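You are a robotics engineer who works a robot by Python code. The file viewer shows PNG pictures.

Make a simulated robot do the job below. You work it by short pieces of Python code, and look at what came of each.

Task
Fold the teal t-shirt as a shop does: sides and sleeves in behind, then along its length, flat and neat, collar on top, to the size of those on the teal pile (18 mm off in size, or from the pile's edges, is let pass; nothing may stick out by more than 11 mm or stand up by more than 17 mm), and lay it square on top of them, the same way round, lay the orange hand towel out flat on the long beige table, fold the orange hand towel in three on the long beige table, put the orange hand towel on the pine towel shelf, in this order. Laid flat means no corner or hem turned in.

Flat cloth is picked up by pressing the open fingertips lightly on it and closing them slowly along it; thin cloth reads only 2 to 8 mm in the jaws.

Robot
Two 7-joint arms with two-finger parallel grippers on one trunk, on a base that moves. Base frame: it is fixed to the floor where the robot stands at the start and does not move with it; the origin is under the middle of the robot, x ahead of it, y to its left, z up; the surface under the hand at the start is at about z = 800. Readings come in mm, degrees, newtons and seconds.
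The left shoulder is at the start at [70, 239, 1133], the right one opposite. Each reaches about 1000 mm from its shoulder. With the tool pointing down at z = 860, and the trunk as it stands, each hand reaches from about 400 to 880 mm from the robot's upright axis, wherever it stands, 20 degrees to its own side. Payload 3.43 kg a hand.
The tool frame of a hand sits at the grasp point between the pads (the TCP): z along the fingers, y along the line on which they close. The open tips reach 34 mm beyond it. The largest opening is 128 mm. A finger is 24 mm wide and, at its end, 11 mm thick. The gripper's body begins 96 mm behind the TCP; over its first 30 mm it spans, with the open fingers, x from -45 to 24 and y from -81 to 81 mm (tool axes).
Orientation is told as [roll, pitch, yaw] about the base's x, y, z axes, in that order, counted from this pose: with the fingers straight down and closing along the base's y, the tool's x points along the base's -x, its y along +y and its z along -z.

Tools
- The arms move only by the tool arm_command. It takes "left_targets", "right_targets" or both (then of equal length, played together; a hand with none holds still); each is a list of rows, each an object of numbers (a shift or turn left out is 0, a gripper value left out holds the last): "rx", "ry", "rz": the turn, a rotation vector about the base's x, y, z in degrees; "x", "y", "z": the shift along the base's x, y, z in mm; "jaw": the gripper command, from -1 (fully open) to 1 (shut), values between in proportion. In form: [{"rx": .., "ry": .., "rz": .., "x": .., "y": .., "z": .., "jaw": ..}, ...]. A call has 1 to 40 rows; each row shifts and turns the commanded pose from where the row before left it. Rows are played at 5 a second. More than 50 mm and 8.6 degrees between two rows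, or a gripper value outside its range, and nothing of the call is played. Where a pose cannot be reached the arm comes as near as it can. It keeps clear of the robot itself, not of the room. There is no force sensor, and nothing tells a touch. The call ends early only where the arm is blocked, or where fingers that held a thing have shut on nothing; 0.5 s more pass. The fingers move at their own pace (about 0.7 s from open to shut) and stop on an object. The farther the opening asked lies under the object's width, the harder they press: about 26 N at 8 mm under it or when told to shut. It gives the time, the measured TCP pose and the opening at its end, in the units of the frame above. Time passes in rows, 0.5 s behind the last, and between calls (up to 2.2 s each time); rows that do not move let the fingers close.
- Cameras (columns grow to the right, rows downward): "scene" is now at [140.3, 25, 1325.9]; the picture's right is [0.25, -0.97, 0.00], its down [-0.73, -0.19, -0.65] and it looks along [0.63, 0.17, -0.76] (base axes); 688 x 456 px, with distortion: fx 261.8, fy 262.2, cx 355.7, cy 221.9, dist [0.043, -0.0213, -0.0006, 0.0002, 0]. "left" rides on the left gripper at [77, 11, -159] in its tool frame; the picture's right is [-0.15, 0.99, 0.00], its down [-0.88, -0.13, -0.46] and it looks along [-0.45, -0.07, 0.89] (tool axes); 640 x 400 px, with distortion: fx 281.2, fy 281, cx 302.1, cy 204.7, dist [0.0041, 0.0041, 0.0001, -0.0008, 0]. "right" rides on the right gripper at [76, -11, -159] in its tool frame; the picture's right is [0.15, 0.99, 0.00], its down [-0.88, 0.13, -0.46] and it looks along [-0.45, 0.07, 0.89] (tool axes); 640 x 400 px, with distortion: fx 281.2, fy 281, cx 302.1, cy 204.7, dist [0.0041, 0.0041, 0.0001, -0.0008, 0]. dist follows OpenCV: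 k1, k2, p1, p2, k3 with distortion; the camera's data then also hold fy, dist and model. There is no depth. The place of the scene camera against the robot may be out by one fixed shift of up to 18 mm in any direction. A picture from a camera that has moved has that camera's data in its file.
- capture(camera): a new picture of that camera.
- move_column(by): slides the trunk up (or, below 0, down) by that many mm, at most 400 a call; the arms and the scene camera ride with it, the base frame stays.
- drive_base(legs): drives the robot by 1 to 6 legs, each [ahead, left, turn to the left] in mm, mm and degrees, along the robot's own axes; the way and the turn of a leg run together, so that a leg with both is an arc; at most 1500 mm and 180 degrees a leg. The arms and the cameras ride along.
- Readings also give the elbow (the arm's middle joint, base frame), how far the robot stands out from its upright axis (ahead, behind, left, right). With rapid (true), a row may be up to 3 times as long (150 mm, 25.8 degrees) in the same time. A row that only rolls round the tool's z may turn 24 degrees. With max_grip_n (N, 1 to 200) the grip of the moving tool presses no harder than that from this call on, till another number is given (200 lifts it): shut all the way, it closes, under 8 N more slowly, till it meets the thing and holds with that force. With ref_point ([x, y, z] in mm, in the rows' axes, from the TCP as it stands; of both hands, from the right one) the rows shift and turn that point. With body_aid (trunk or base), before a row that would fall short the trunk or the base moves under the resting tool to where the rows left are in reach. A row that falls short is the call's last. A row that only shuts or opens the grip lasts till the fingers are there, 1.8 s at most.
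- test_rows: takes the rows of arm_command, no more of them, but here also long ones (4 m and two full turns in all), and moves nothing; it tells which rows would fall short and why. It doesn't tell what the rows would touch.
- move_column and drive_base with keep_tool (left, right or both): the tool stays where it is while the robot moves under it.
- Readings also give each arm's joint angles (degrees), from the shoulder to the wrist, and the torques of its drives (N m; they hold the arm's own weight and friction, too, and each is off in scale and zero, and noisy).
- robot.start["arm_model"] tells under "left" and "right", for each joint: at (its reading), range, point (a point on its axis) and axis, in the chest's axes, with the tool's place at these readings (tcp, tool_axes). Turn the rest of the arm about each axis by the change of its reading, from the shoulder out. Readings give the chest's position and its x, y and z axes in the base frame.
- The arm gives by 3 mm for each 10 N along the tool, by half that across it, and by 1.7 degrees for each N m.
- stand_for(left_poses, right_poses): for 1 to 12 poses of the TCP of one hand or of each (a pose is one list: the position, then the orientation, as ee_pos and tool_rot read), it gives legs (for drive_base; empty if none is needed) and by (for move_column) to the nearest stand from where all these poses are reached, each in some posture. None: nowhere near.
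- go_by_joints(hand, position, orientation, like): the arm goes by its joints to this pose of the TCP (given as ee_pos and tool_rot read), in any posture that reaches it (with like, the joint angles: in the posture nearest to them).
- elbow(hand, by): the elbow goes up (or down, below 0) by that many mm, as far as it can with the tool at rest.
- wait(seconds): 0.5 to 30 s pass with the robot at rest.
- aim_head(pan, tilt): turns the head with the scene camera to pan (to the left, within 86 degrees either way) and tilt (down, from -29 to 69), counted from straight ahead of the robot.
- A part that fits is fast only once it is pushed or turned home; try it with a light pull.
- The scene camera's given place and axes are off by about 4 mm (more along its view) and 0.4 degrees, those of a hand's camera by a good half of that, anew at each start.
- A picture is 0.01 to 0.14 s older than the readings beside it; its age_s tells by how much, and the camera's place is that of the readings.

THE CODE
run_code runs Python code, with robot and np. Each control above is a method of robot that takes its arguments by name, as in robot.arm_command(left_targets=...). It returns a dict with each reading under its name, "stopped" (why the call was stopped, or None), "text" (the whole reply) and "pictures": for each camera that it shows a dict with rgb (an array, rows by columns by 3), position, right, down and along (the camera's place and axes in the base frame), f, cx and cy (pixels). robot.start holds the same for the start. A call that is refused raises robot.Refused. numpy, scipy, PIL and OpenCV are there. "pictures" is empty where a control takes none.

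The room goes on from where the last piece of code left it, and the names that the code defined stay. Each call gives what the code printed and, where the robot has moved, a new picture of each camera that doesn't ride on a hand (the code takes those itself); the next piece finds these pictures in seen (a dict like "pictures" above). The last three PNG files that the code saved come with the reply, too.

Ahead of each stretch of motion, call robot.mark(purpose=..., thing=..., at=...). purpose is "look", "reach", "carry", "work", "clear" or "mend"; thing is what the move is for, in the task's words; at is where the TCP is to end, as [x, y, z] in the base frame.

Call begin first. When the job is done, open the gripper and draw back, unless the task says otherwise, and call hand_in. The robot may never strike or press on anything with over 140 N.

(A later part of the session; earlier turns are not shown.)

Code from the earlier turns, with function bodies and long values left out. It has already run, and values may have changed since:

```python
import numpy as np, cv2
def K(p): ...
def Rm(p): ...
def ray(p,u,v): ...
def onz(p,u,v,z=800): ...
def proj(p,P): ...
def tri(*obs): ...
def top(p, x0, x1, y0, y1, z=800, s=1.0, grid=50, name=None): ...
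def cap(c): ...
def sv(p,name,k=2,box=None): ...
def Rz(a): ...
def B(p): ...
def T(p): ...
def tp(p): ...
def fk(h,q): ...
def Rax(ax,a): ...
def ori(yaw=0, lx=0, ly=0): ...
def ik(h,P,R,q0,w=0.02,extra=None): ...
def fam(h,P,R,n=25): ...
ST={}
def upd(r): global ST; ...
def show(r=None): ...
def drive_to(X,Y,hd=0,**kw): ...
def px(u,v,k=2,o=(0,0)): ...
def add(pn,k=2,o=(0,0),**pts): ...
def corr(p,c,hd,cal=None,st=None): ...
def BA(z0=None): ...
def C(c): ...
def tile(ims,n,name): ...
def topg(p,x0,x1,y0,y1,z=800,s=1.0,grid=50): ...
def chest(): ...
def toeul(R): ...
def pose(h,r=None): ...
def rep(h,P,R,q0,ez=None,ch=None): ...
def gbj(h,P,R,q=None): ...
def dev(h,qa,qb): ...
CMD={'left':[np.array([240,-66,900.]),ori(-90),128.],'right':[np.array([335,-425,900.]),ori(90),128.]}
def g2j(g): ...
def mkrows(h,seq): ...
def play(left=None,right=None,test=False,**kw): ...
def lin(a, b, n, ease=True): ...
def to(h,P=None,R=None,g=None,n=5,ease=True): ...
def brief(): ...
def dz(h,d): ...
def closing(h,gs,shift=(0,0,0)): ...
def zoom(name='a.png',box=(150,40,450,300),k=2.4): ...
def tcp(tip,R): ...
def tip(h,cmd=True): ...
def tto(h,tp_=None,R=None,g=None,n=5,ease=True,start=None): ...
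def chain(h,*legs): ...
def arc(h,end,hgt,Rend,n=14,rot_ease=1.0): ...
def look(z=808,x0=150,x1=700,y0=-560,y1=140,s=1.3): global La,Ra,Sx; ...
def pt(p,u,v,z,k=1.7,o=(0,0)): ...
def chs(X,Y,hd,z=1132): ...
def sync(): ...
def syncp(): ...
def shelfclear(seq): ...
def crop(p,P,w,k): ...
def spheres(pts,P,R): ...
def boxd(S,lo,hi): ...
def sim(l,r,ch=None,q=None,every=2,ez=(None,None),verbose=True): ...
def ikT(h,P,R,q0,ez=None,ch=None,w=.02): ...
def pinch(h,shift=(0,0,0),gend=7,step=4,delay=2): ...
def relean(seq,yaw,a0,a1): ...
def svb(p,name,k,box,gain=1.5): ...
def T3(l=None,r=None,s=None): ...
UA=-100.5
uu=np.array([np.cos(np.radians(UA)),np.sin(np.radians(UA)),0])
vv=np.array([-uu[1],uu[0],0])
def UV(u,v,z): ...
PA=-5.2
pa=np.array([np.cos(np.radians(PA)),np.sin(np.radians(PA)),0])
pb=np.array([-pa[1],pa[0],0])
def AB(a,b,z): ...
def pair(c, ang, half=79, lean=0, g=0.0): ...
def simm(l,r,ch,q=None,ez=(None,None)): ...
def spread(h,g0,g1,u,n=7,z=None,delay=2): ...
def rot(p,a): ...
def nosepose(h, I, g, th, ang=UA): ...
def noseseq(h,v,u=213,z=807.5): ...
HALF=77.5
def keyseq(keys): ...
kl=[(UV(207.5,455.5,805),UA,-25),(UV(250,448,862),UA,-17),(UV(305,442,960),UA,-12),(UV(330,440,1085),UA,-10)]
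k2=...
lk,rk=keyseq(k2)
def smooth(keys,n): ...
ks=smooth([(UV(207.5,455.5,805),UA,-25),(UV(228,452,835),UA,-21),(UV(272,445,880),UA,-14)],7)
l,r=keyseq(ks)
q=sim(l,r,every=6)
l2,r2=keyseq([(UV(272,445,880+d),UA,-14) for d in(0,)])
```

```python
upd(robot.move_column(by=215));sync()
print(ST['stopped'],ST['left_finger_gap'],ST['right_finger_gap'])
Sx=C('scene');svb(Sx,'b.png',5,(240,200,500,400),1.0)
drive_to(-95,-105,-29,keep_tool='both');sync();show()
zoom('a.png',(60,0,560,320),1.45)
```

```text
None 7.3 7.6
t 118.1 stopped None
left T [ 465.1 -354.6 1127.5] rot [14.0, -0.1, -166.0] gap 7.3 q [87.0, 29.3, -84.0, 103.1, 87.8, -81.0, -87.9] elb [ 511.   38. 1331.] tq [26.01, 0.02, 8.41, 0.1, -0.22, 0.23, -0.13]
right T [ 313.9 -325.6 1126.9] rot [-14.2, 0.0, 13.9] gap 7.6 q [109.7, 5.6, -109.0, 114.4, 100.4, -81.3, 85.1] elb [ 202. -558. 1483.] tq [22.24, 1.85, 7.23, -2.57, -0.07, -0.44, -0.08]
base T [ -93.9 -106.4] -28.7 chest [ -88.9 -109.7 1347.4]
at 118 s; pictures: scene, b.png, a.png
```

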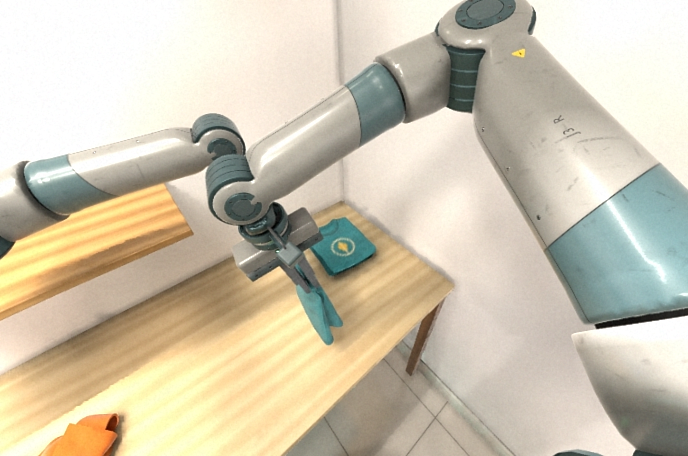

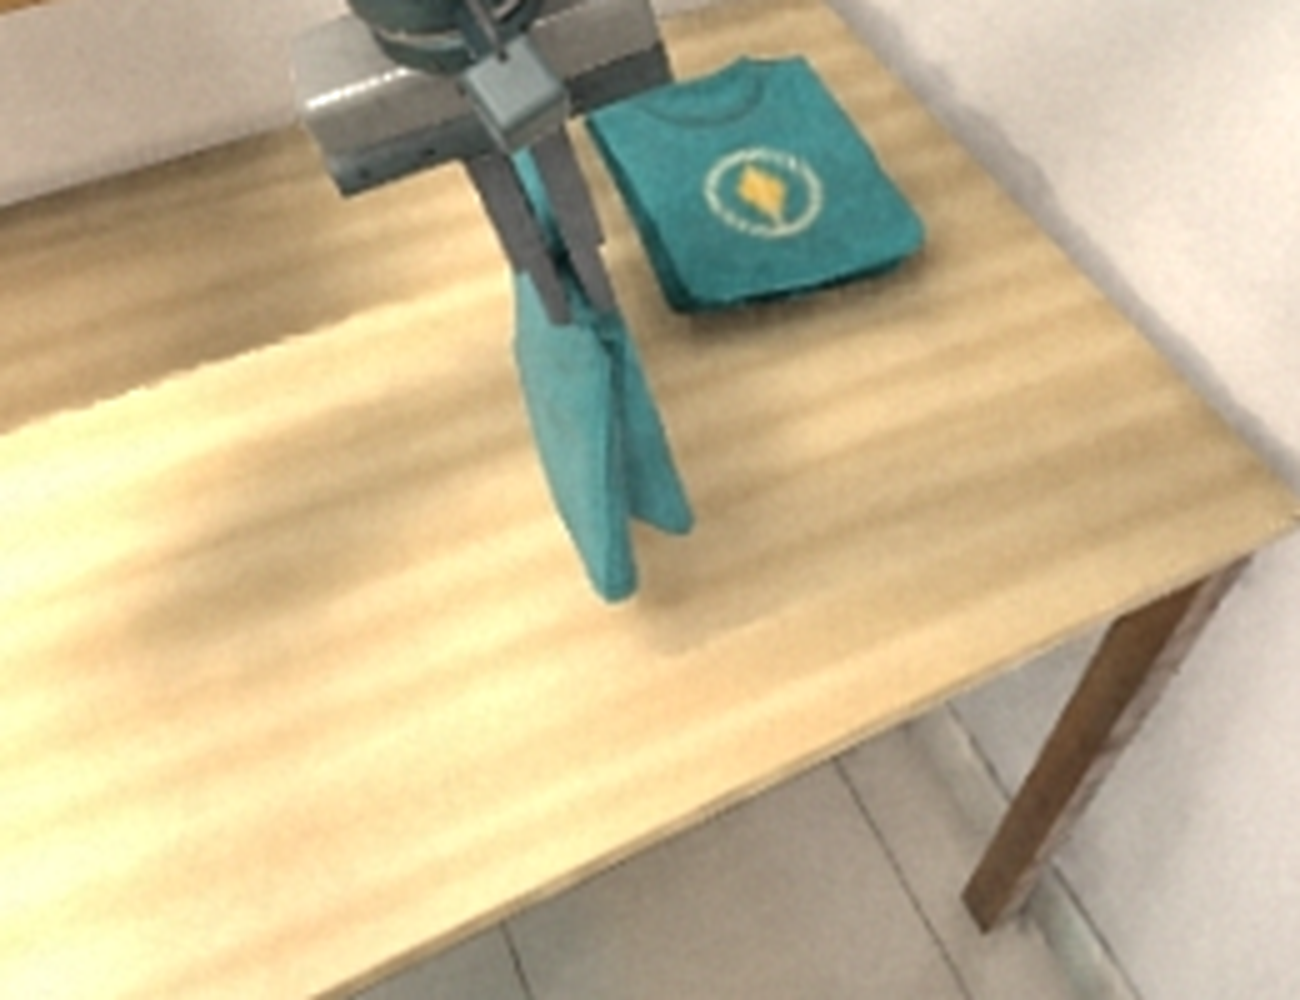

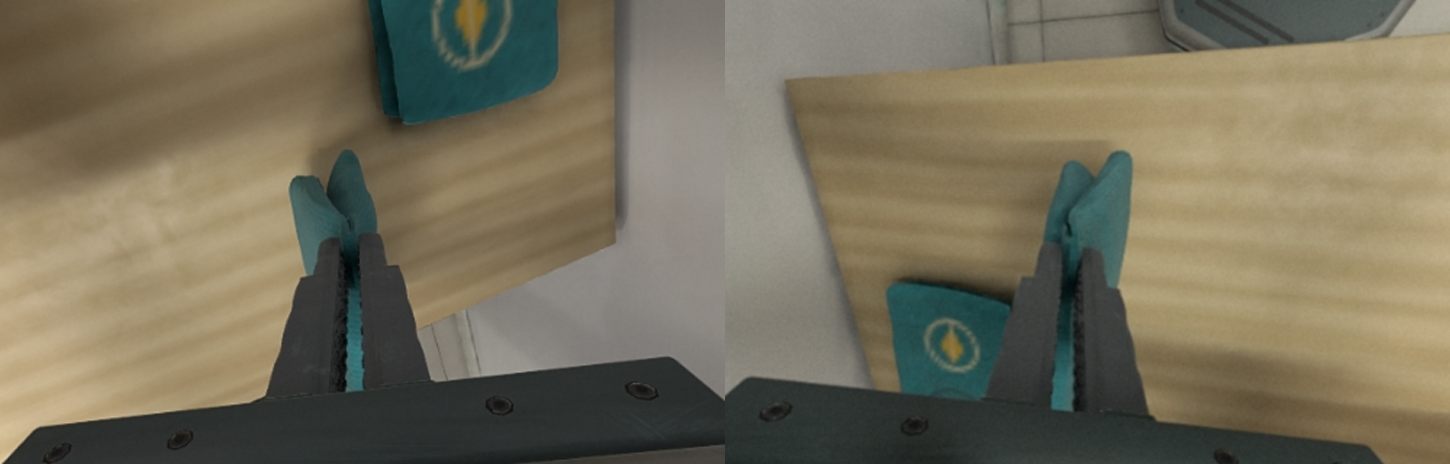

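```python
Sx=C('scene');La=C('left');Ra=C('right')
tile([topg(rot(p,PA),470,780,-670,-400,z=834,s=1.8,grid=20) for p in(La,Ra,Sx)],3,'a.png')
svb(Sx,'b.png',10,(280,260,370,355),1.0)
tile([cv2.resize(np.clip(p['rgb'][80:230,230:380]*1.7,0,255).astype(np.uint8),None,fx=4.5,fy=4.5,interpolation=cv2.INTER_CUBIC) for p in(La,Ra)],2,'c.png')
```

```text
at 119 s; pictures: a.png, b.png, c.png
```

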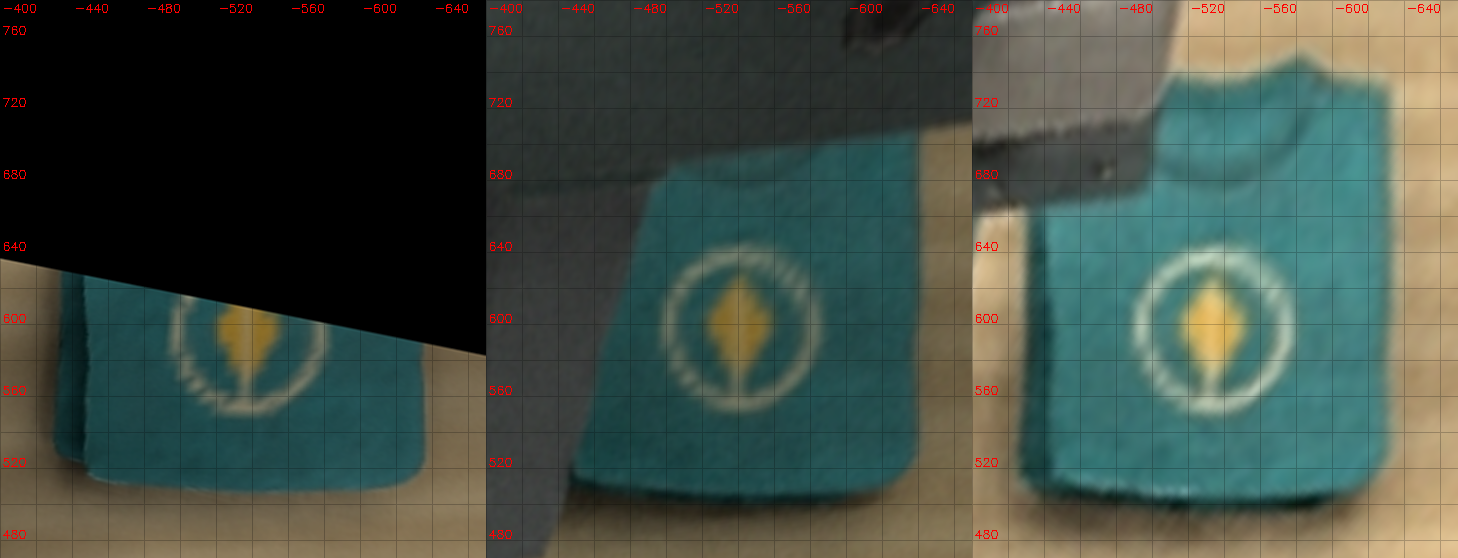

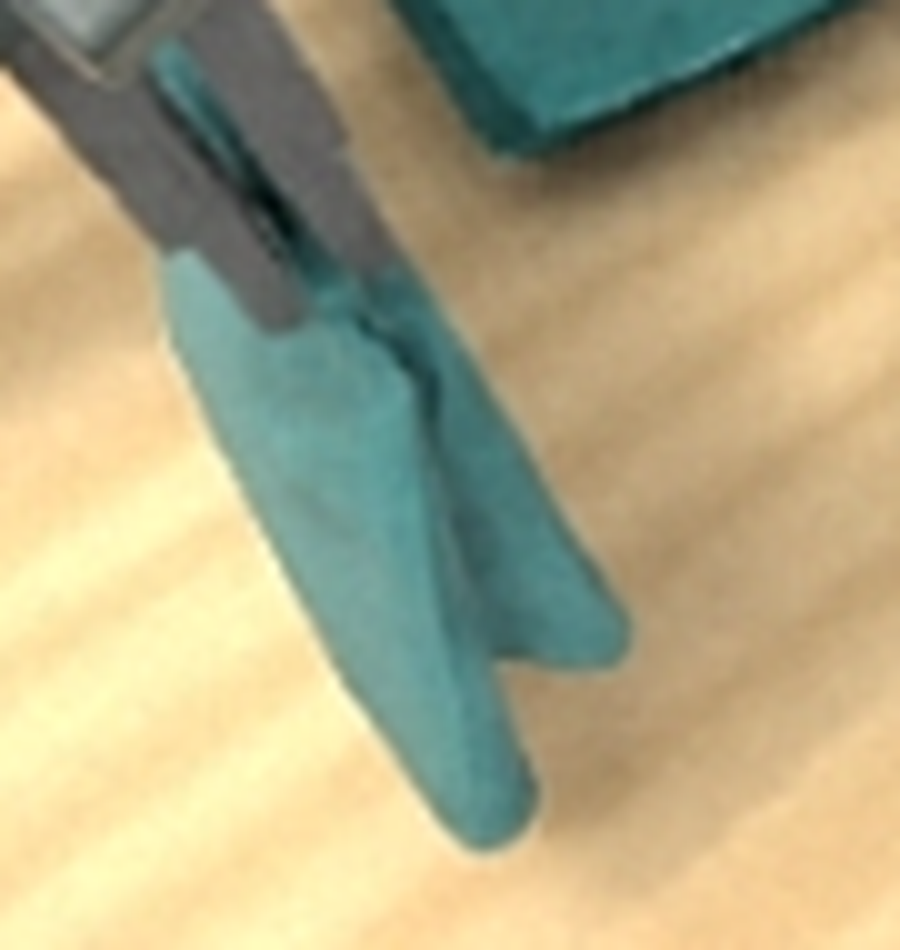

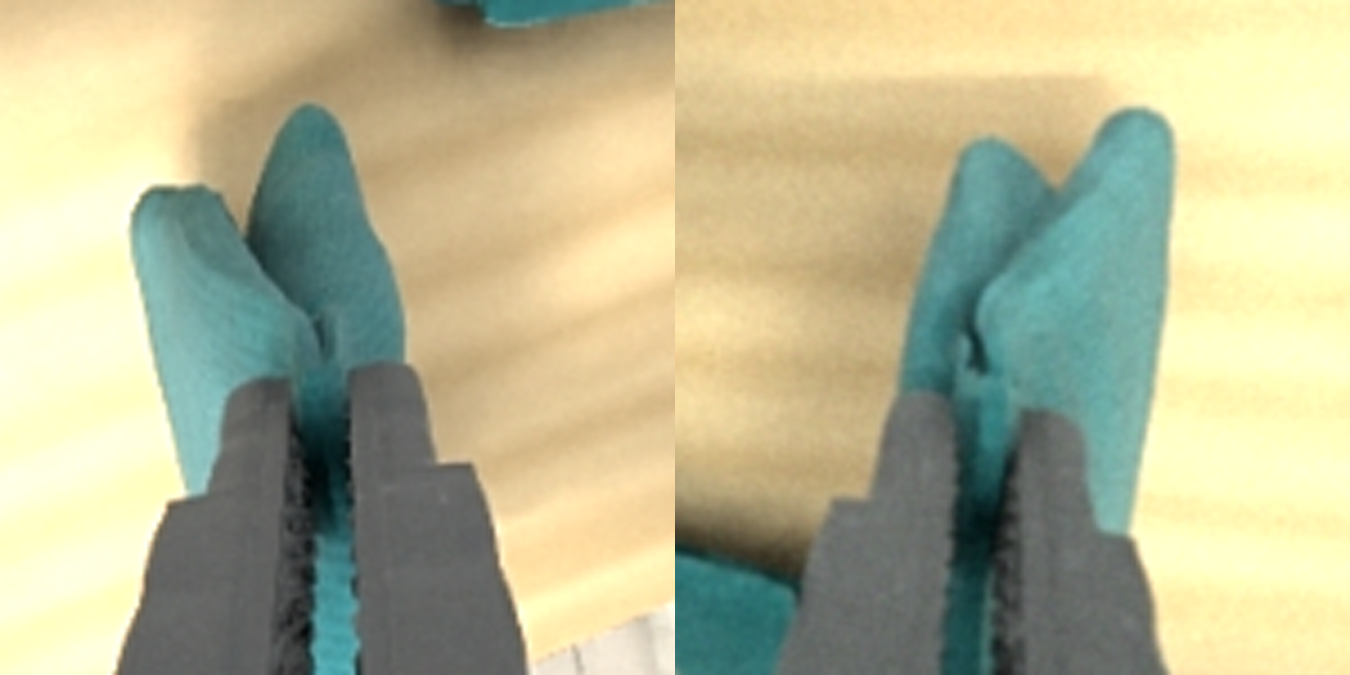

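```python
def uv3(P): return np.array([P@uu,P@vv,P[2]]).round(1)
for n,(r_,s_) in dict(hemN=((1137-675,108),(485,850)),shN=((990-675,138),(612,662))).items():
    X,e=tri((Ra,*px(*r_,4.5,(230,80))),(Sx,*px(*s_,10,(280,260))));print(n,uv3(X),e)
for z in(870,885,900): print(z,'hemF',uv3(pt(La,170,186,z,4.5,(230,80))),'shF',uv3(pt(La,310,103,z,4.5,(230,80))))
print(uv3(tip('left',False)),uv3(tip('right',False)))
```

```text
hemN [278.5 331.6 882.6] [array([4.7, 0.6]), array([ 2.2, -1.6])]
shN [318.2 343.1 915.9] [array([ 2.2, -0. ]), array([ 0.9, -0.8])]
870 hemF [276.6 527.9 870. ] shF [325.5 544.7 870. ]
885 hemF [275.1 530.4 885. ] shF [322.3 546.7 885. ]
900 hemF [273.8 533.  900. ] shF [319.  548.7 900. ]
[ 272.1  521.9 1094.5] [ 271.2  368.  1093.9]
at 119 s; pictures: none, as the robot has not moved
```

```python
PF=PA+1.3
def AB2(a,z,b0=-533.5): return AB(a,b0+(a-532)*np.tan(np.radians(1.3))*0,z)
ks=smooth([(UV(272,445,1094),UA,-14),([455,-405,1092],-70,-17),([545,-470,1088],-40,-21),([625,-552,1082],-15,-26),(AB(736,-533,1068),PF,-30)],26)
l,r=keyseq(ks);q=sim(l,r,every=5)
ks2=smooth([(AB(736,-533,1068),PF,-30),(AB(733,-533,1040),PF,-30),(AB(690,-533,992),PF,-29),(AB(615,-533.5,922),PF,-27),(AB(542,-533.5,856),PF,-25)],22)
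l2,r2=keyseq(ks2);sim(l2,r2,q=q,every=5);play(l,r,test=True)
```

```text
0  l q[87, 29, -84, 102, 87, -81, -87] e0 el[514, 37, 1329] r q[109, 6, -109, 114, 100, -81, 82] e0 el[203, -565, 1479] rw/bw/shelf/arms/table [169, 228, 87, 63, 364]
5  l q[87, 30, -84, 100, 83, -80, -72] e0 el[514, 38, 1327] r q[110, 11, -112, 112, 94, -81, 59] e0 el[184, -595, 1477] rw/bw/shelf/arms/table [139, 207, 84, 63, 362]
10  l q[86, 27, -84, 94, 75, -80, -50] e0 el[512, 20, 1324] r q[109, 16, -115, 103, 86, -74, 24] e0 el[161, -629, 1468] rw/bw/shelf/arms/table [105, 193, 97, 63, 359]
15  l q[86, 19, -85, 83, 66, -82, -29] e0 el[502, -37, 1322] r q[104, 19, -115, 86, 83, -63, -17] e0 el[152, -650, 1436] rw/bw/shelf/arms/table [84, 176, 104, 63, 352]
20  l q[86, 7, -87, 62, 60, -82, -17] e0 el[469, -127, 1322] r q[96, 18, -108, 60, 90, -55, -61] e0 el[169, -644, 1380] rw/bw/shelf/arms/table [73, 144, 116, 63, 343]
25  l q[86, -5, -89, 38, 58, -77, -18] e0 el[421, -201, 1317] r q[88, 7, -98, 27, 100, -55, -97] e0 el[219, -579, 1329] rw/bw/shelf/arms/table [20, 114, 138, 63, 328]
0  l q[85, -5, -89, 38, 57, -77, -18] e0 el[421, -201, 1314] r q[88, 7, -98, 26, 100, -54, -97] e0 el[219, -578, 1326] rw/bw/shelf/arms/table [20, 114, 136, 63, 322]
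5  l q[82, -4, -90, 43, 55, -76, -13] e0 el[424, -192, 1286] r q[86, 12, -101, 38, 97, -50, -90] e0 el[196, -610, 1307] rw/bw/shelf/arms/table [22, 135, 113, 63, 274]
10  l q[77, -2, -92, 55, 52, -79, -2] e0 el[428, -175, 1251] r q[84, 22, -106, 57, 88, -44, -76] e0 el[146, -664, 1296] rw/bw/shelf/arms/table [27, 193, 88, 63, 216]
15  l q[72, -1, -95, 62, 49, -80, 6] e0 el[420, -170, 1216] r q[82, 28, -110, 69, 80, -41, -66] e0 el[108, -693, 1279] rw/bw/shelf/arms/table [32, 251, 79, 63, 161]
20  l q[69, -2, -96, 65, 47, -80, 11] e0 el[409, -170, 1191] r q[79, 31, -111, 75, 73, -39, -60] e0 el[84, -707, 1265] rw/bw/shelf/arms/table [27, 290, 83, 63, 124]
21  l q[69, -2, -96, 65, 47, -80, 11] e0 el[408, -170, 1188] r q[79, 32, -112, 76, 73, -39, -59] e0 el[82, -708, 1264] rw/bw/shelf/arms/table [26, 294, 84, 63, 120]
every row is in reach
at 119 s; pictures: scene
```

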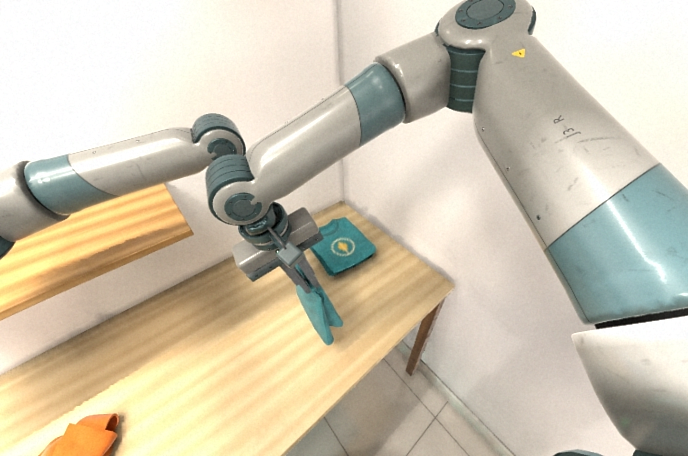

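```python
play(l,r);brief()
Sx=C('scene');La=C('left');Ra=C('right');zoom('a.png',(60,0,560,320),1.45);svb(Sx,'b.png',7,(270,130,430,290),1.0)
```

```text
left [ 672.3 -520.  1097.6] d [-0.6 -1.   0.2] rot err [-0.1 -0.2  0. ] gap 6.9 elb [ 423. -193. 1319.] q [ 86.  -4. -88.  41.  57. -78. -16.] tq [32.88, 0.19, 4.96, 0.76, -0.73, -0.2, 0.02]
right [ 664.9 -676.5 1096.6] d [ 2.5 -2.8 -0.8] rot err [ 0.2 -0.1  0.1] gap 7.3 elb [ 214. -580. 1332.] q [ 88.   8. -98.  28. 100. -55. -96.] tq [33.1, 0.83, 4.09, -1.97, -0.18, 0.45, -0.12]
t 125.7 chest [ -87.8 -112.2 1347.7]
at 126 s; pictures: scene, a.png, b.png
```

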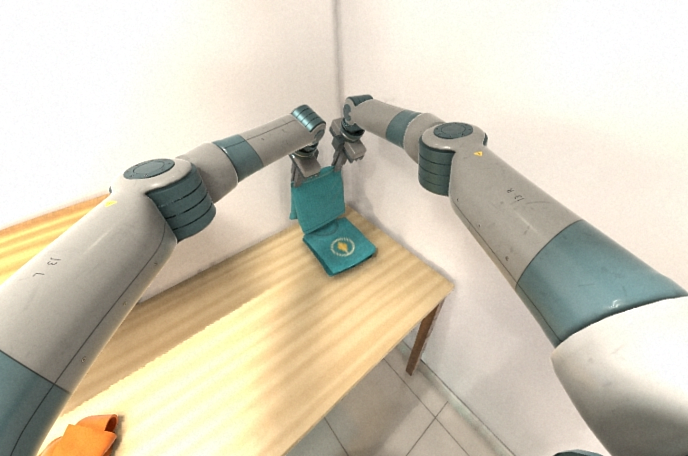

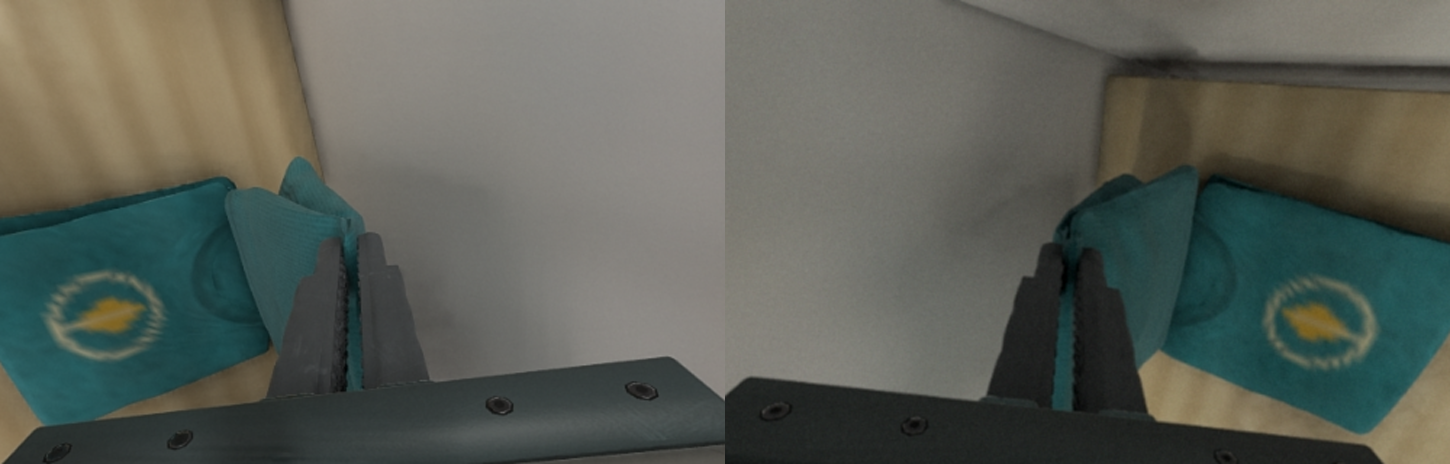

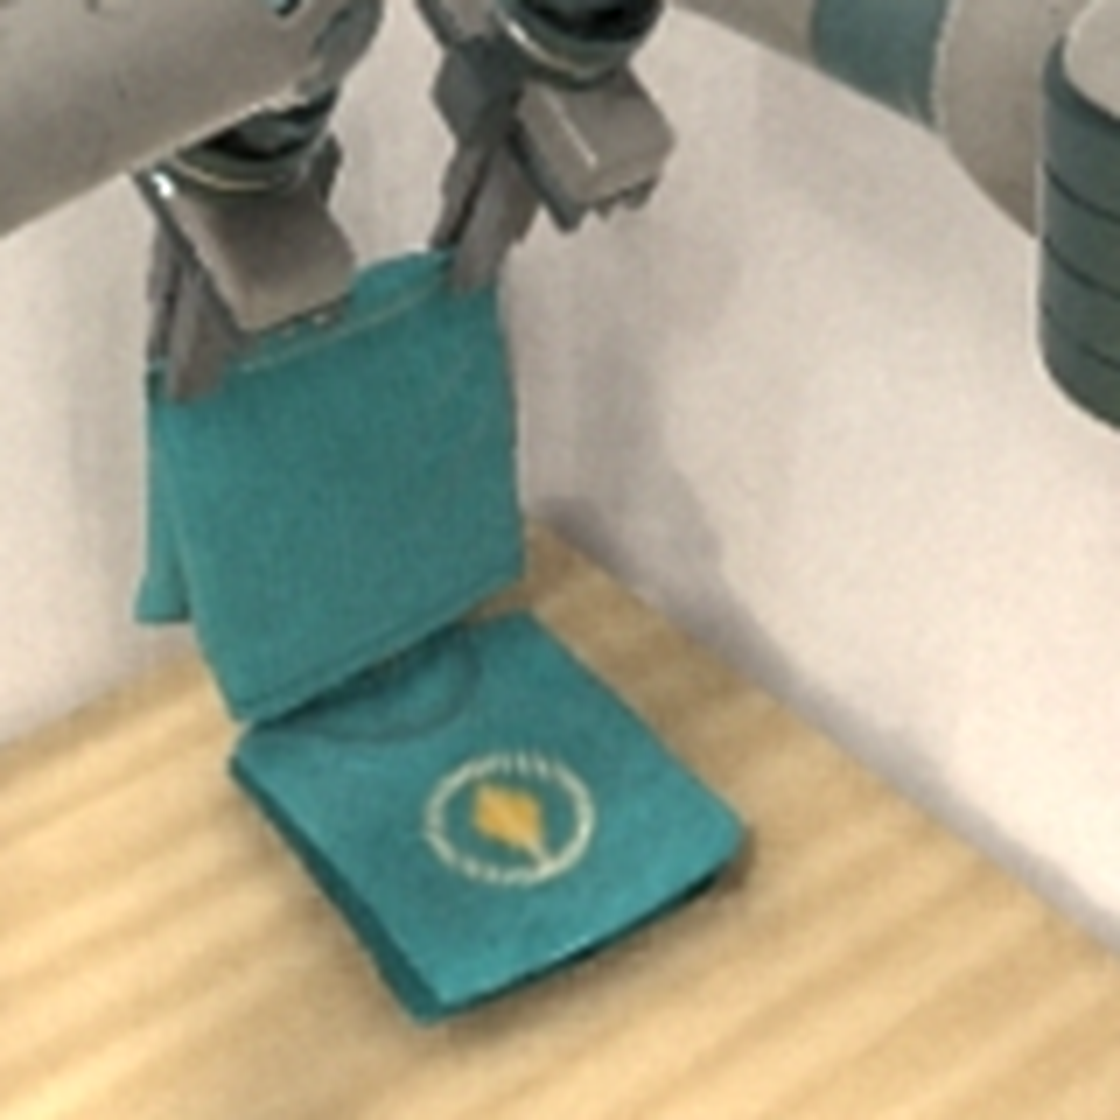

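```python
def ab3(P): return np.array([P@pa,P@pb,P[2]]).round(1)
Z=lambda u,v:px(u,v,1.45,(60,0))
SS=lambda u,v:px(u,v,7,(270,130))
for n,o in dict(hemL=[(La,*Z(229,195)),(Sx,*SS(240,720))],hemR=[(Ra,*Z(471,167)),(Sx,*SS(523,573))],shL=[(La,*Z(299,157)),(Sx,*SS(140,618))],pileR=[(Ra,*Z(489,180)),(La,*Z(272,347)),(Sx,*SS(528,614))],pileL=[(La,*Z(226,187)),(Ra,*Z(435,347)),(Sx,*SS(238,738))],logo=[(La,*Z(106,316)),(Ra,*Z(594,323)),(Sx,*SS(508,818))]).items():
    X,e=tri(*o);print(n,ab3(X),e)
tile([topg(rot(p,PA),470,780,-670,-400,z=835,s=1.8,grid=20) for p in(La,Ra,Sx)],3,'a.png')
print(ab3(tip('left',False)),ab3(tip('right',False)))
```

```text
hemL [ 728.4 -449.3  850.4] [array([-0.2, -2.3]), array([ 0.8, -0.3])]
hemR [ 745.9 -643.9  844.3] [array([-1.6,  1. ]), array([0.5, 0.2])]
shL [ 785.5 -424.3  895.1] [array([ 0.1, -1.4]), array([ 0.4, -0.1])]
pileR [ 732.1 -635.8  827.9] [array([-3.1, -0.6]), array([-2.8,  0.1]), array([ 0.2, -0.2])]
pileL [ 728.6 -445.3  837.6] [array([-1.1, -1. ]), array([-1.2, -0.1]), array([ 0.5, -0.1])]
logo [ 595.4 -535.6  833.8] [array([ 0.4, -1.1]), array([-1.2,  1. ]), array([ 0.9, -0. ])]
[ 733.8 -456.6 1068.2] [ 740.5 -612.9 1067.2]
at 126 s; pictures: a.png
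```

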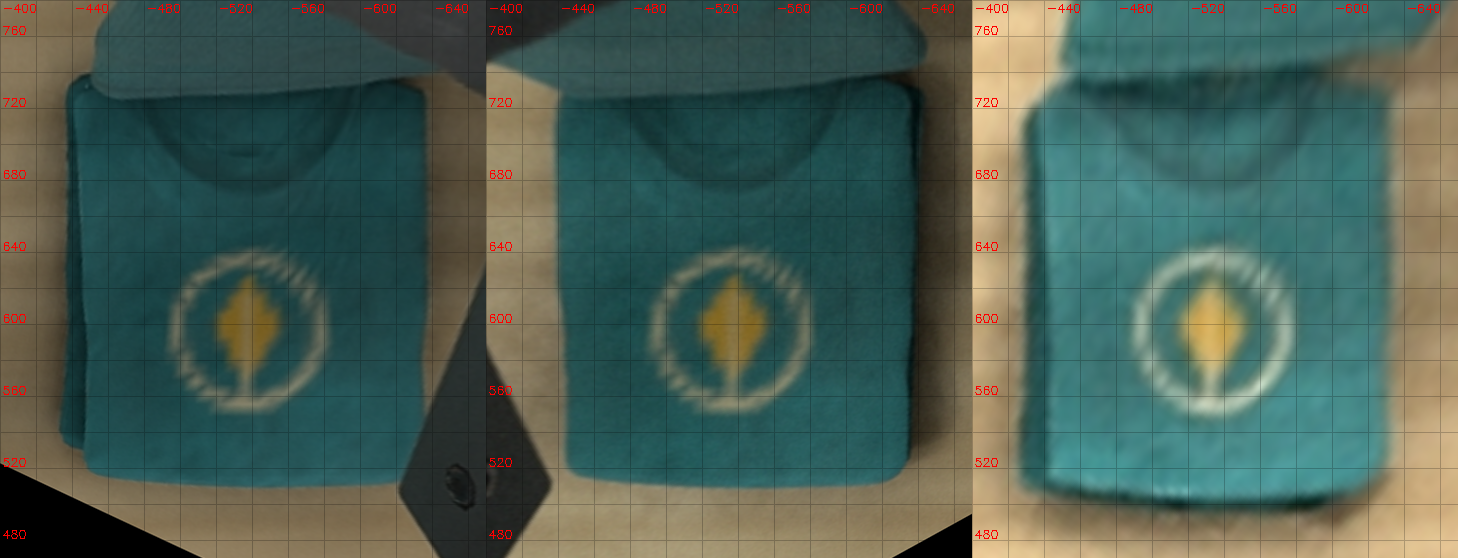

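```python
ks2=smooth([(AB(736,-533,1068),PF,-30),(AB(745,-527,1054),PF,-30),(AB(738,-526.5,1034),PF,-30),(AB(698,-529,993),PF,-29),(AB(622,-535,924),PF-.5,-27),(AB(548,-537,858),PF-.5,-25)],26)
l2,r2=keyseq(ks2)
play(l2[:15],r2[:15]);brief();zoom('a.png',(60,0,560,320),1.45);Sx=C('scene');svb(Sx,'b.png',7,(270,150,430,290),1.0)
```

```text
left [ 575.3 -511.7  966.9] d [-0.6 -0.7 -0.4] rot err [-0.1 -0.   0.1] gap 6.9 elb [ 425. -169. 1242.] q [ 76.  -1. -93.  58.  51. -79.   0.] tq [29.36, -2.44, 6.33, 1.07, -0.56, -0.16, 0.03]
right [ 564.3 -666.4  967.1] d [ 0.2 -0.9 -0.2] rot err [-0.1  0.1 -0.1] gap 7.3 elb [ 117. -624. 1149.] q [ 58.  18. -47.  61.  46. -72. -86.] tq [28.02, 2.82, 5.71, 5.75, -0.25, 0.21, -0.06]
t 133.0 chest [ -88.7 -112.3 1347.7]
at 134 s; pictures: scene, a.png, b.png
```

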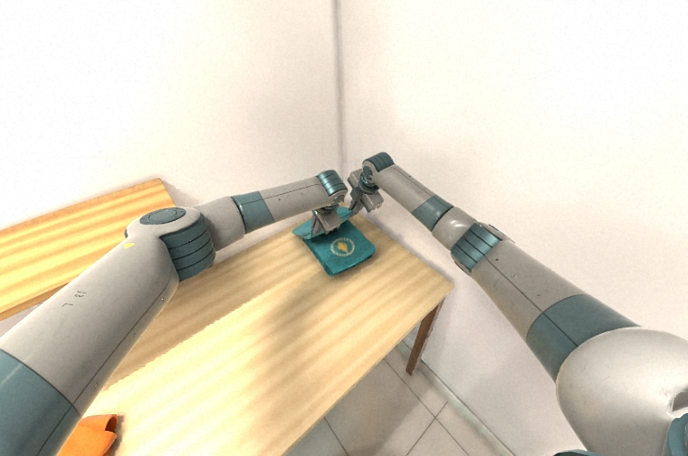

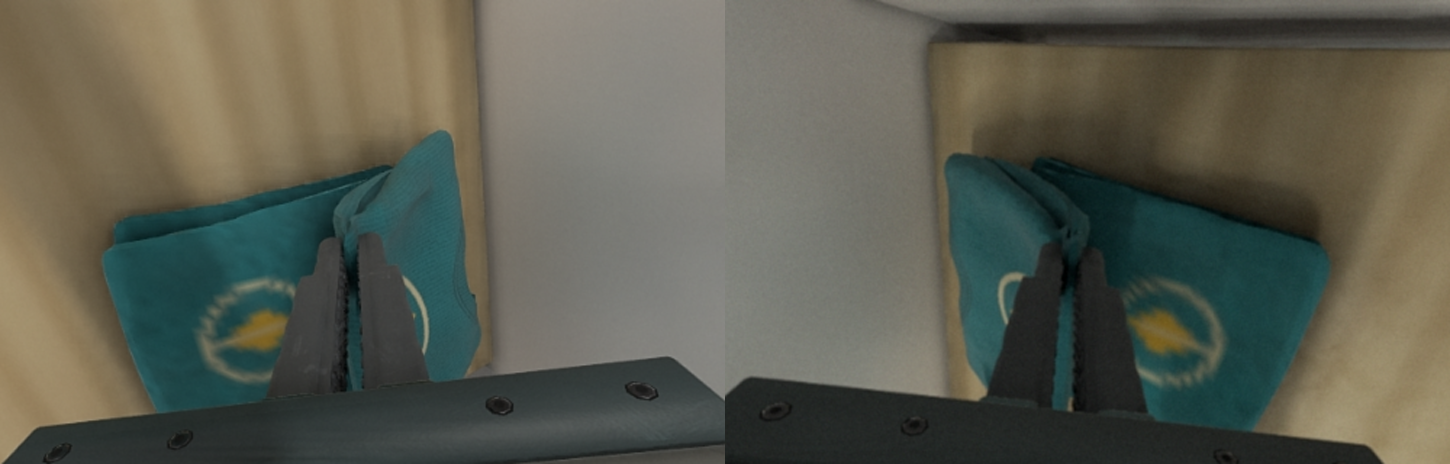

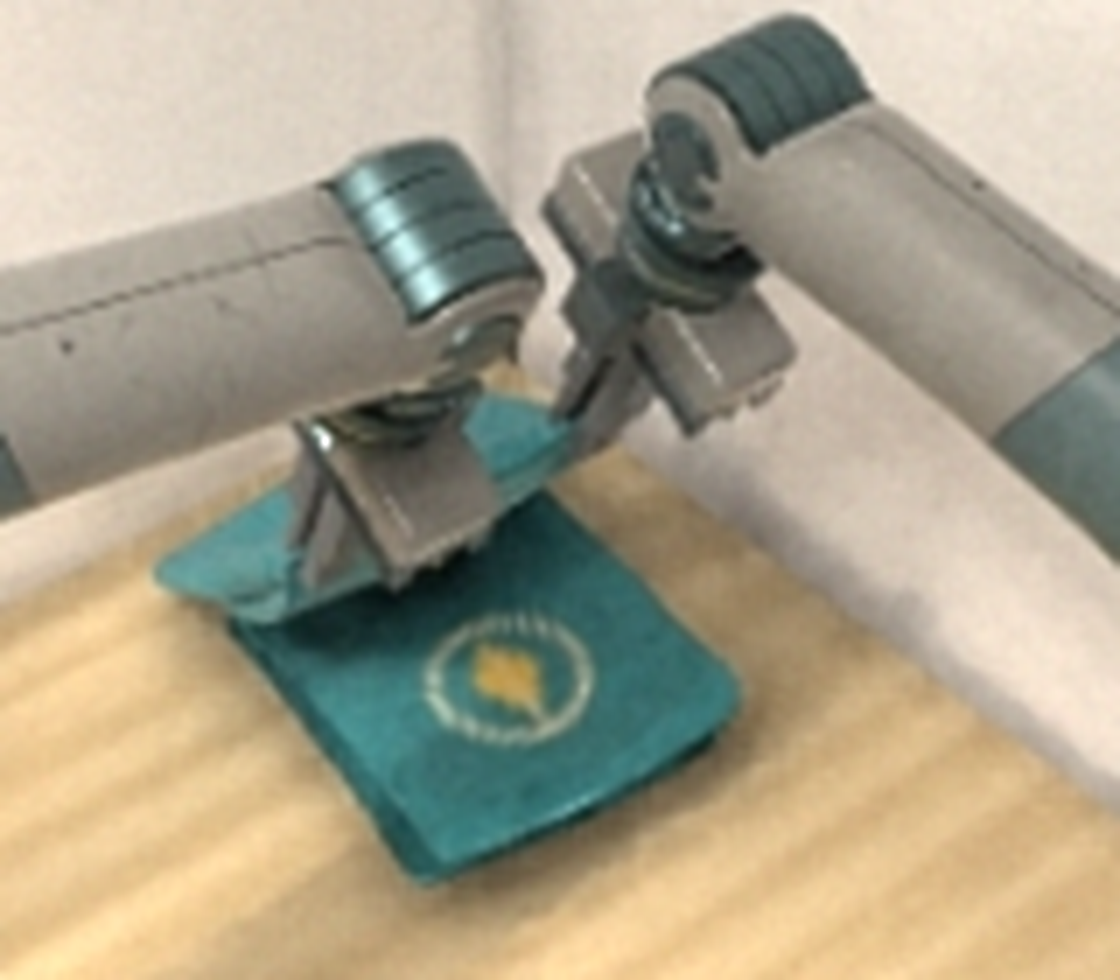

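```python
sim(l2[15:],r2[15:],every=10)
play(l2[15:],r2[15:]);brief()
Sx=C('scene');La=C('left');Ra=C('right');zoom('a.png',(60,0,560,320),1.45);svb(Sx,'b.png',7,(270,160,430,300),1.0)
tile([topg(rot(p,PA),480,810,-680,-390,z=848,s=2.3,grid=20) for p in(La,Ra)],2,'c.png')
```

```text
0  l q[75, -1, -93, 59, 51, -79, 1] e0 el[427, -172, 1234] r q[57, 19, -47, 63, 46, -72, -86] e0 el[110, -630, 1138] rw/bw/shelf/arms/table [29, 216, 80, 63, 190]
10  l q[69, -2, -96, 64, 47, -80, 10] e0 el[408, -172, 1189] r q[47, 26, -48, 75, 45, -71, -82] e0 el[40, -647, 1091] rw/bw/shelf/arms/table [33, 288, 83, 63, 122]
left [ 487.8 -506.7  889.4] d [-0.9 -0.6  0.6] rot err [ 0.   0.  -0.2] gap 6.9 elb [ 406. -169. 1192.] q [ 69.  -2. -96.  65.  47. -80.  10.] tq [25.33, -3.91, 5.91, 2.42, -0.11, -0.26, 0.0]
right [ 476.4 -661.3  889.7] d [-0.4 -0.6  0.9] rot err [0.1 0.1 0. ] gap 7.3 elb [  36. -644. 1094.] q [ 47.  26. -48.  75.  45. -71. -82.] tq [23.86, 4.46, 5.59, 4.85, -0.03, -0.09, -0.04]
t 138.6 chest [ -89.7 -112.2 1347.4]
at 139 s; pictures: scene, a.png, b.png, c.png
```

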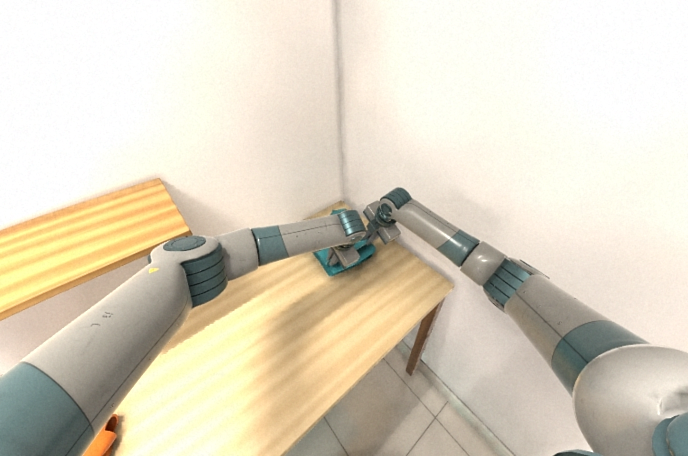

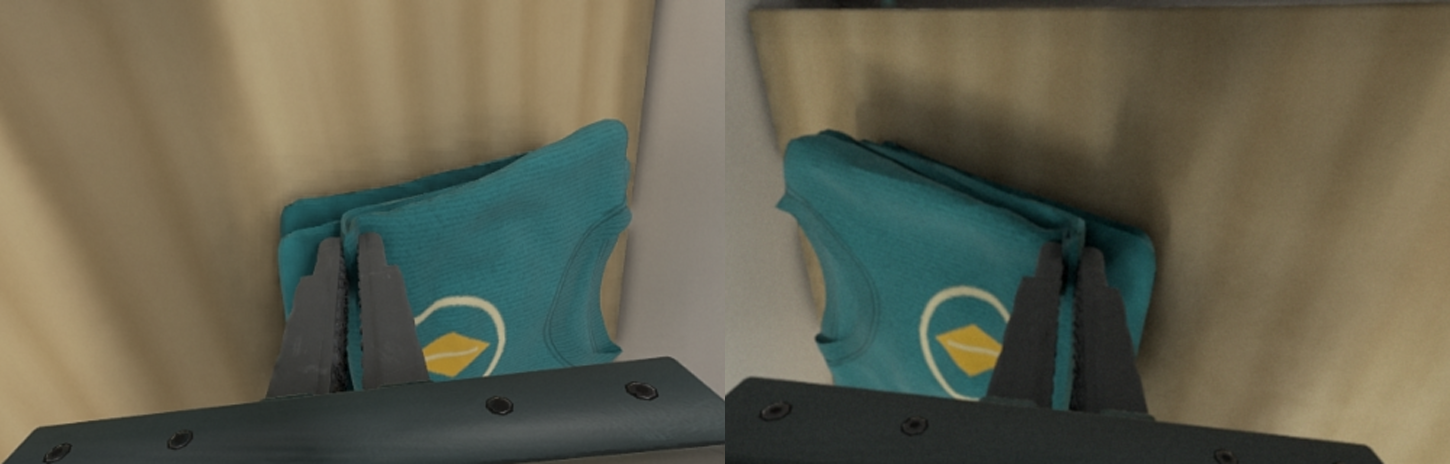

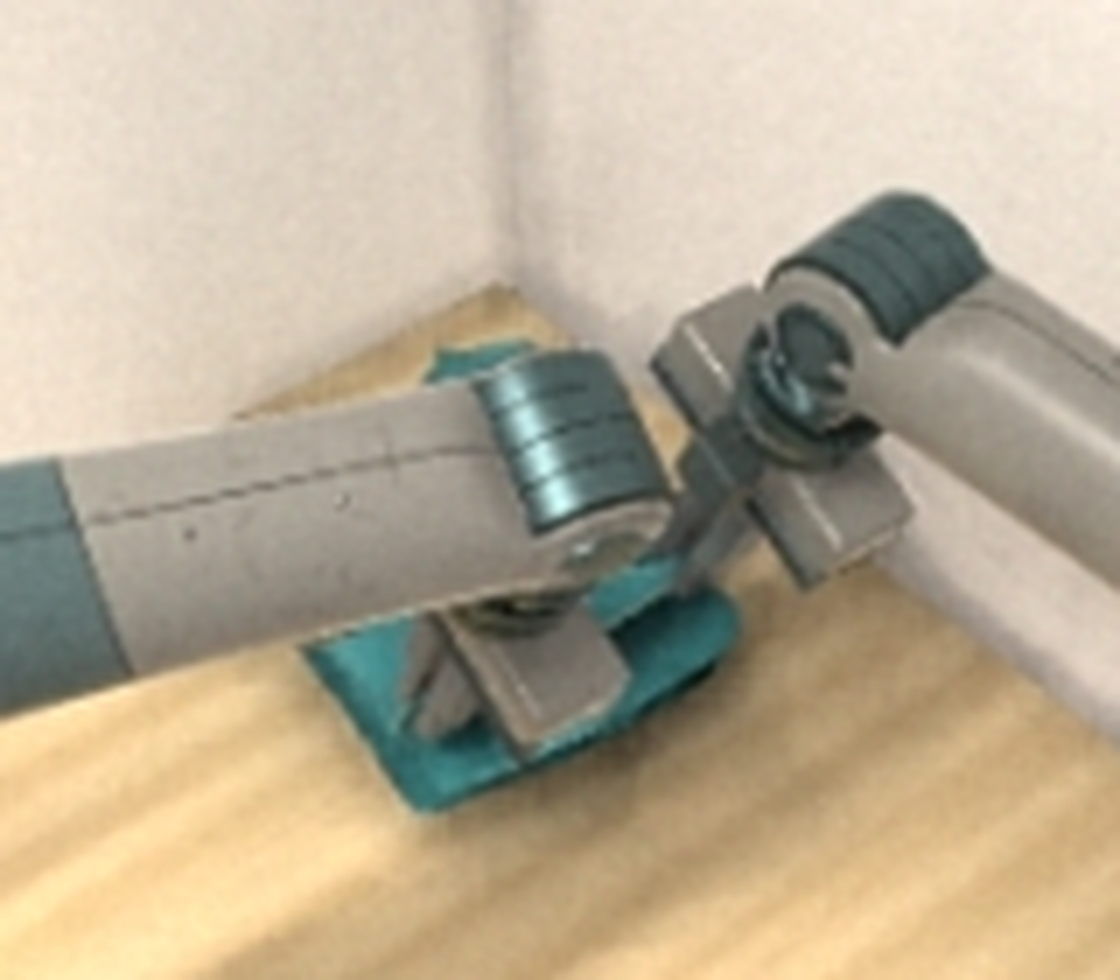

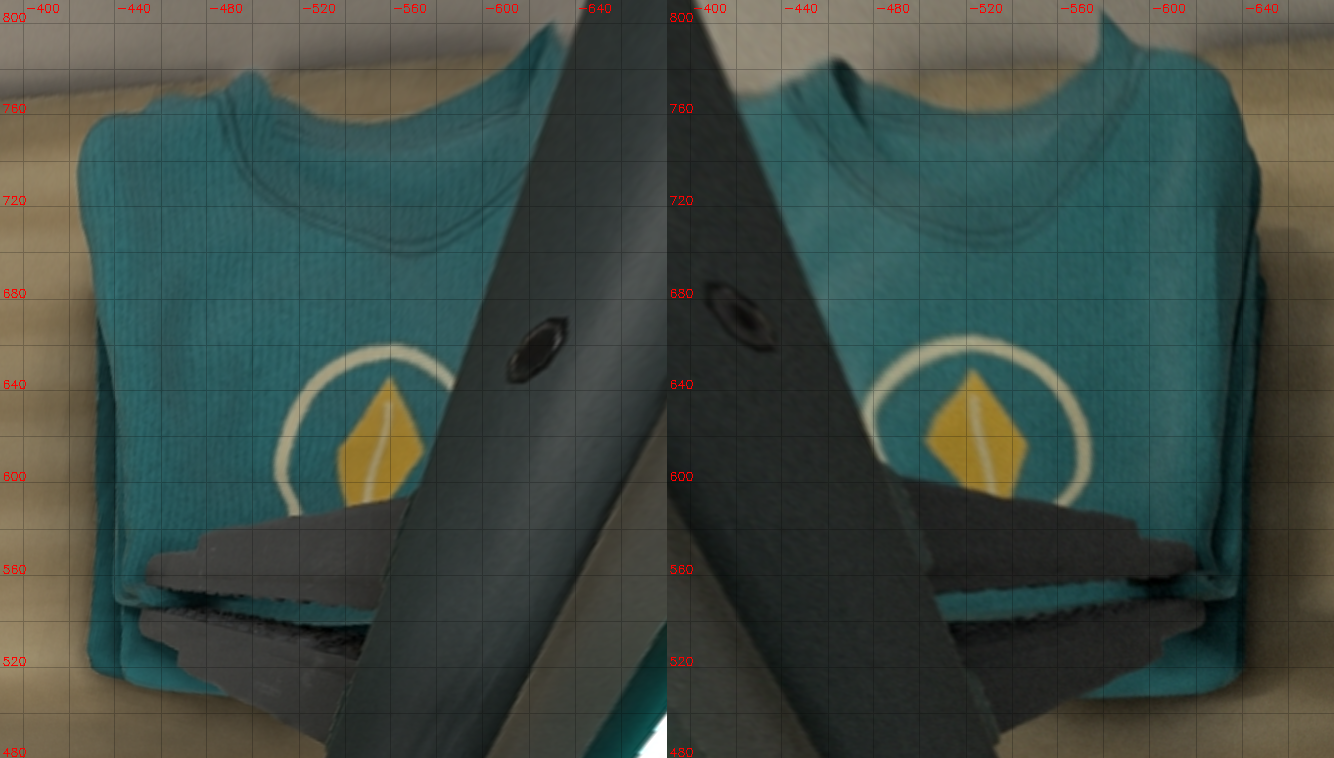

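```python
def O2(p,a,b,z): 
    uv=proj(p,AB(a,b,z))[0];return (p,uv[0],uv[1])
def st2(n,la,ra,z=848):
    X,e=tri(O2(La,*la,z),O2(Ra,*ra,z));print(n,ab3(X),e)
st2('dtip',(646,-560),(650,-523));st2('dL',(611,-537),(617,-503));st2('dR',(613,-575),(616,-547));st2('ring',(657,-562),(661,-522));st2('neck',(700,-568),(703,-527));st2('colL',(779,-500),(784,-464));st2('colR',(801,-631),(806,-580));st2('backneck',(756,-548),(761,-520))
svb(La,'a.png',4.5,(230,60,520,280),1.8);svb(Ra,'b.png',4.5,(80,70,380,280),1.8)
```

```text
dtip [ 629.8 -542.2  868.3] [array([1.7, 0.1]), array([ 1.7, -0.1])]
dL [ 600.6 -523.2  866.7] [array([ 2.8, -0. ]), array([2.6, 0. ])]
dR [ 603.1 -559.9  863.9] [array([1.4, 0. ]), array([1.5, 0. ])]
ring [ 638.3 -542.7  869.8] [array([1.7, 0.1]), array([ 1.7, -0.1])]
neck [ 675.4 -547.4  870.3] [array([1.2, 0.1]), array([ 1.2, -0.1])]
colL [ 750.6 -488.9  867.5] [array([1.7, 0.1]), array([ 1.4, -0.2])]
colR [ 757.  -597.3  875.3] [array([1.4, 0.3]), array([ 1.7, -0. ])]
backneck [ 735.4 -535.5  863.7] [array([1.6, 0.2]), array([ 1.6, -0.1])]
at 139 s; pictures: a.png, b.png
```

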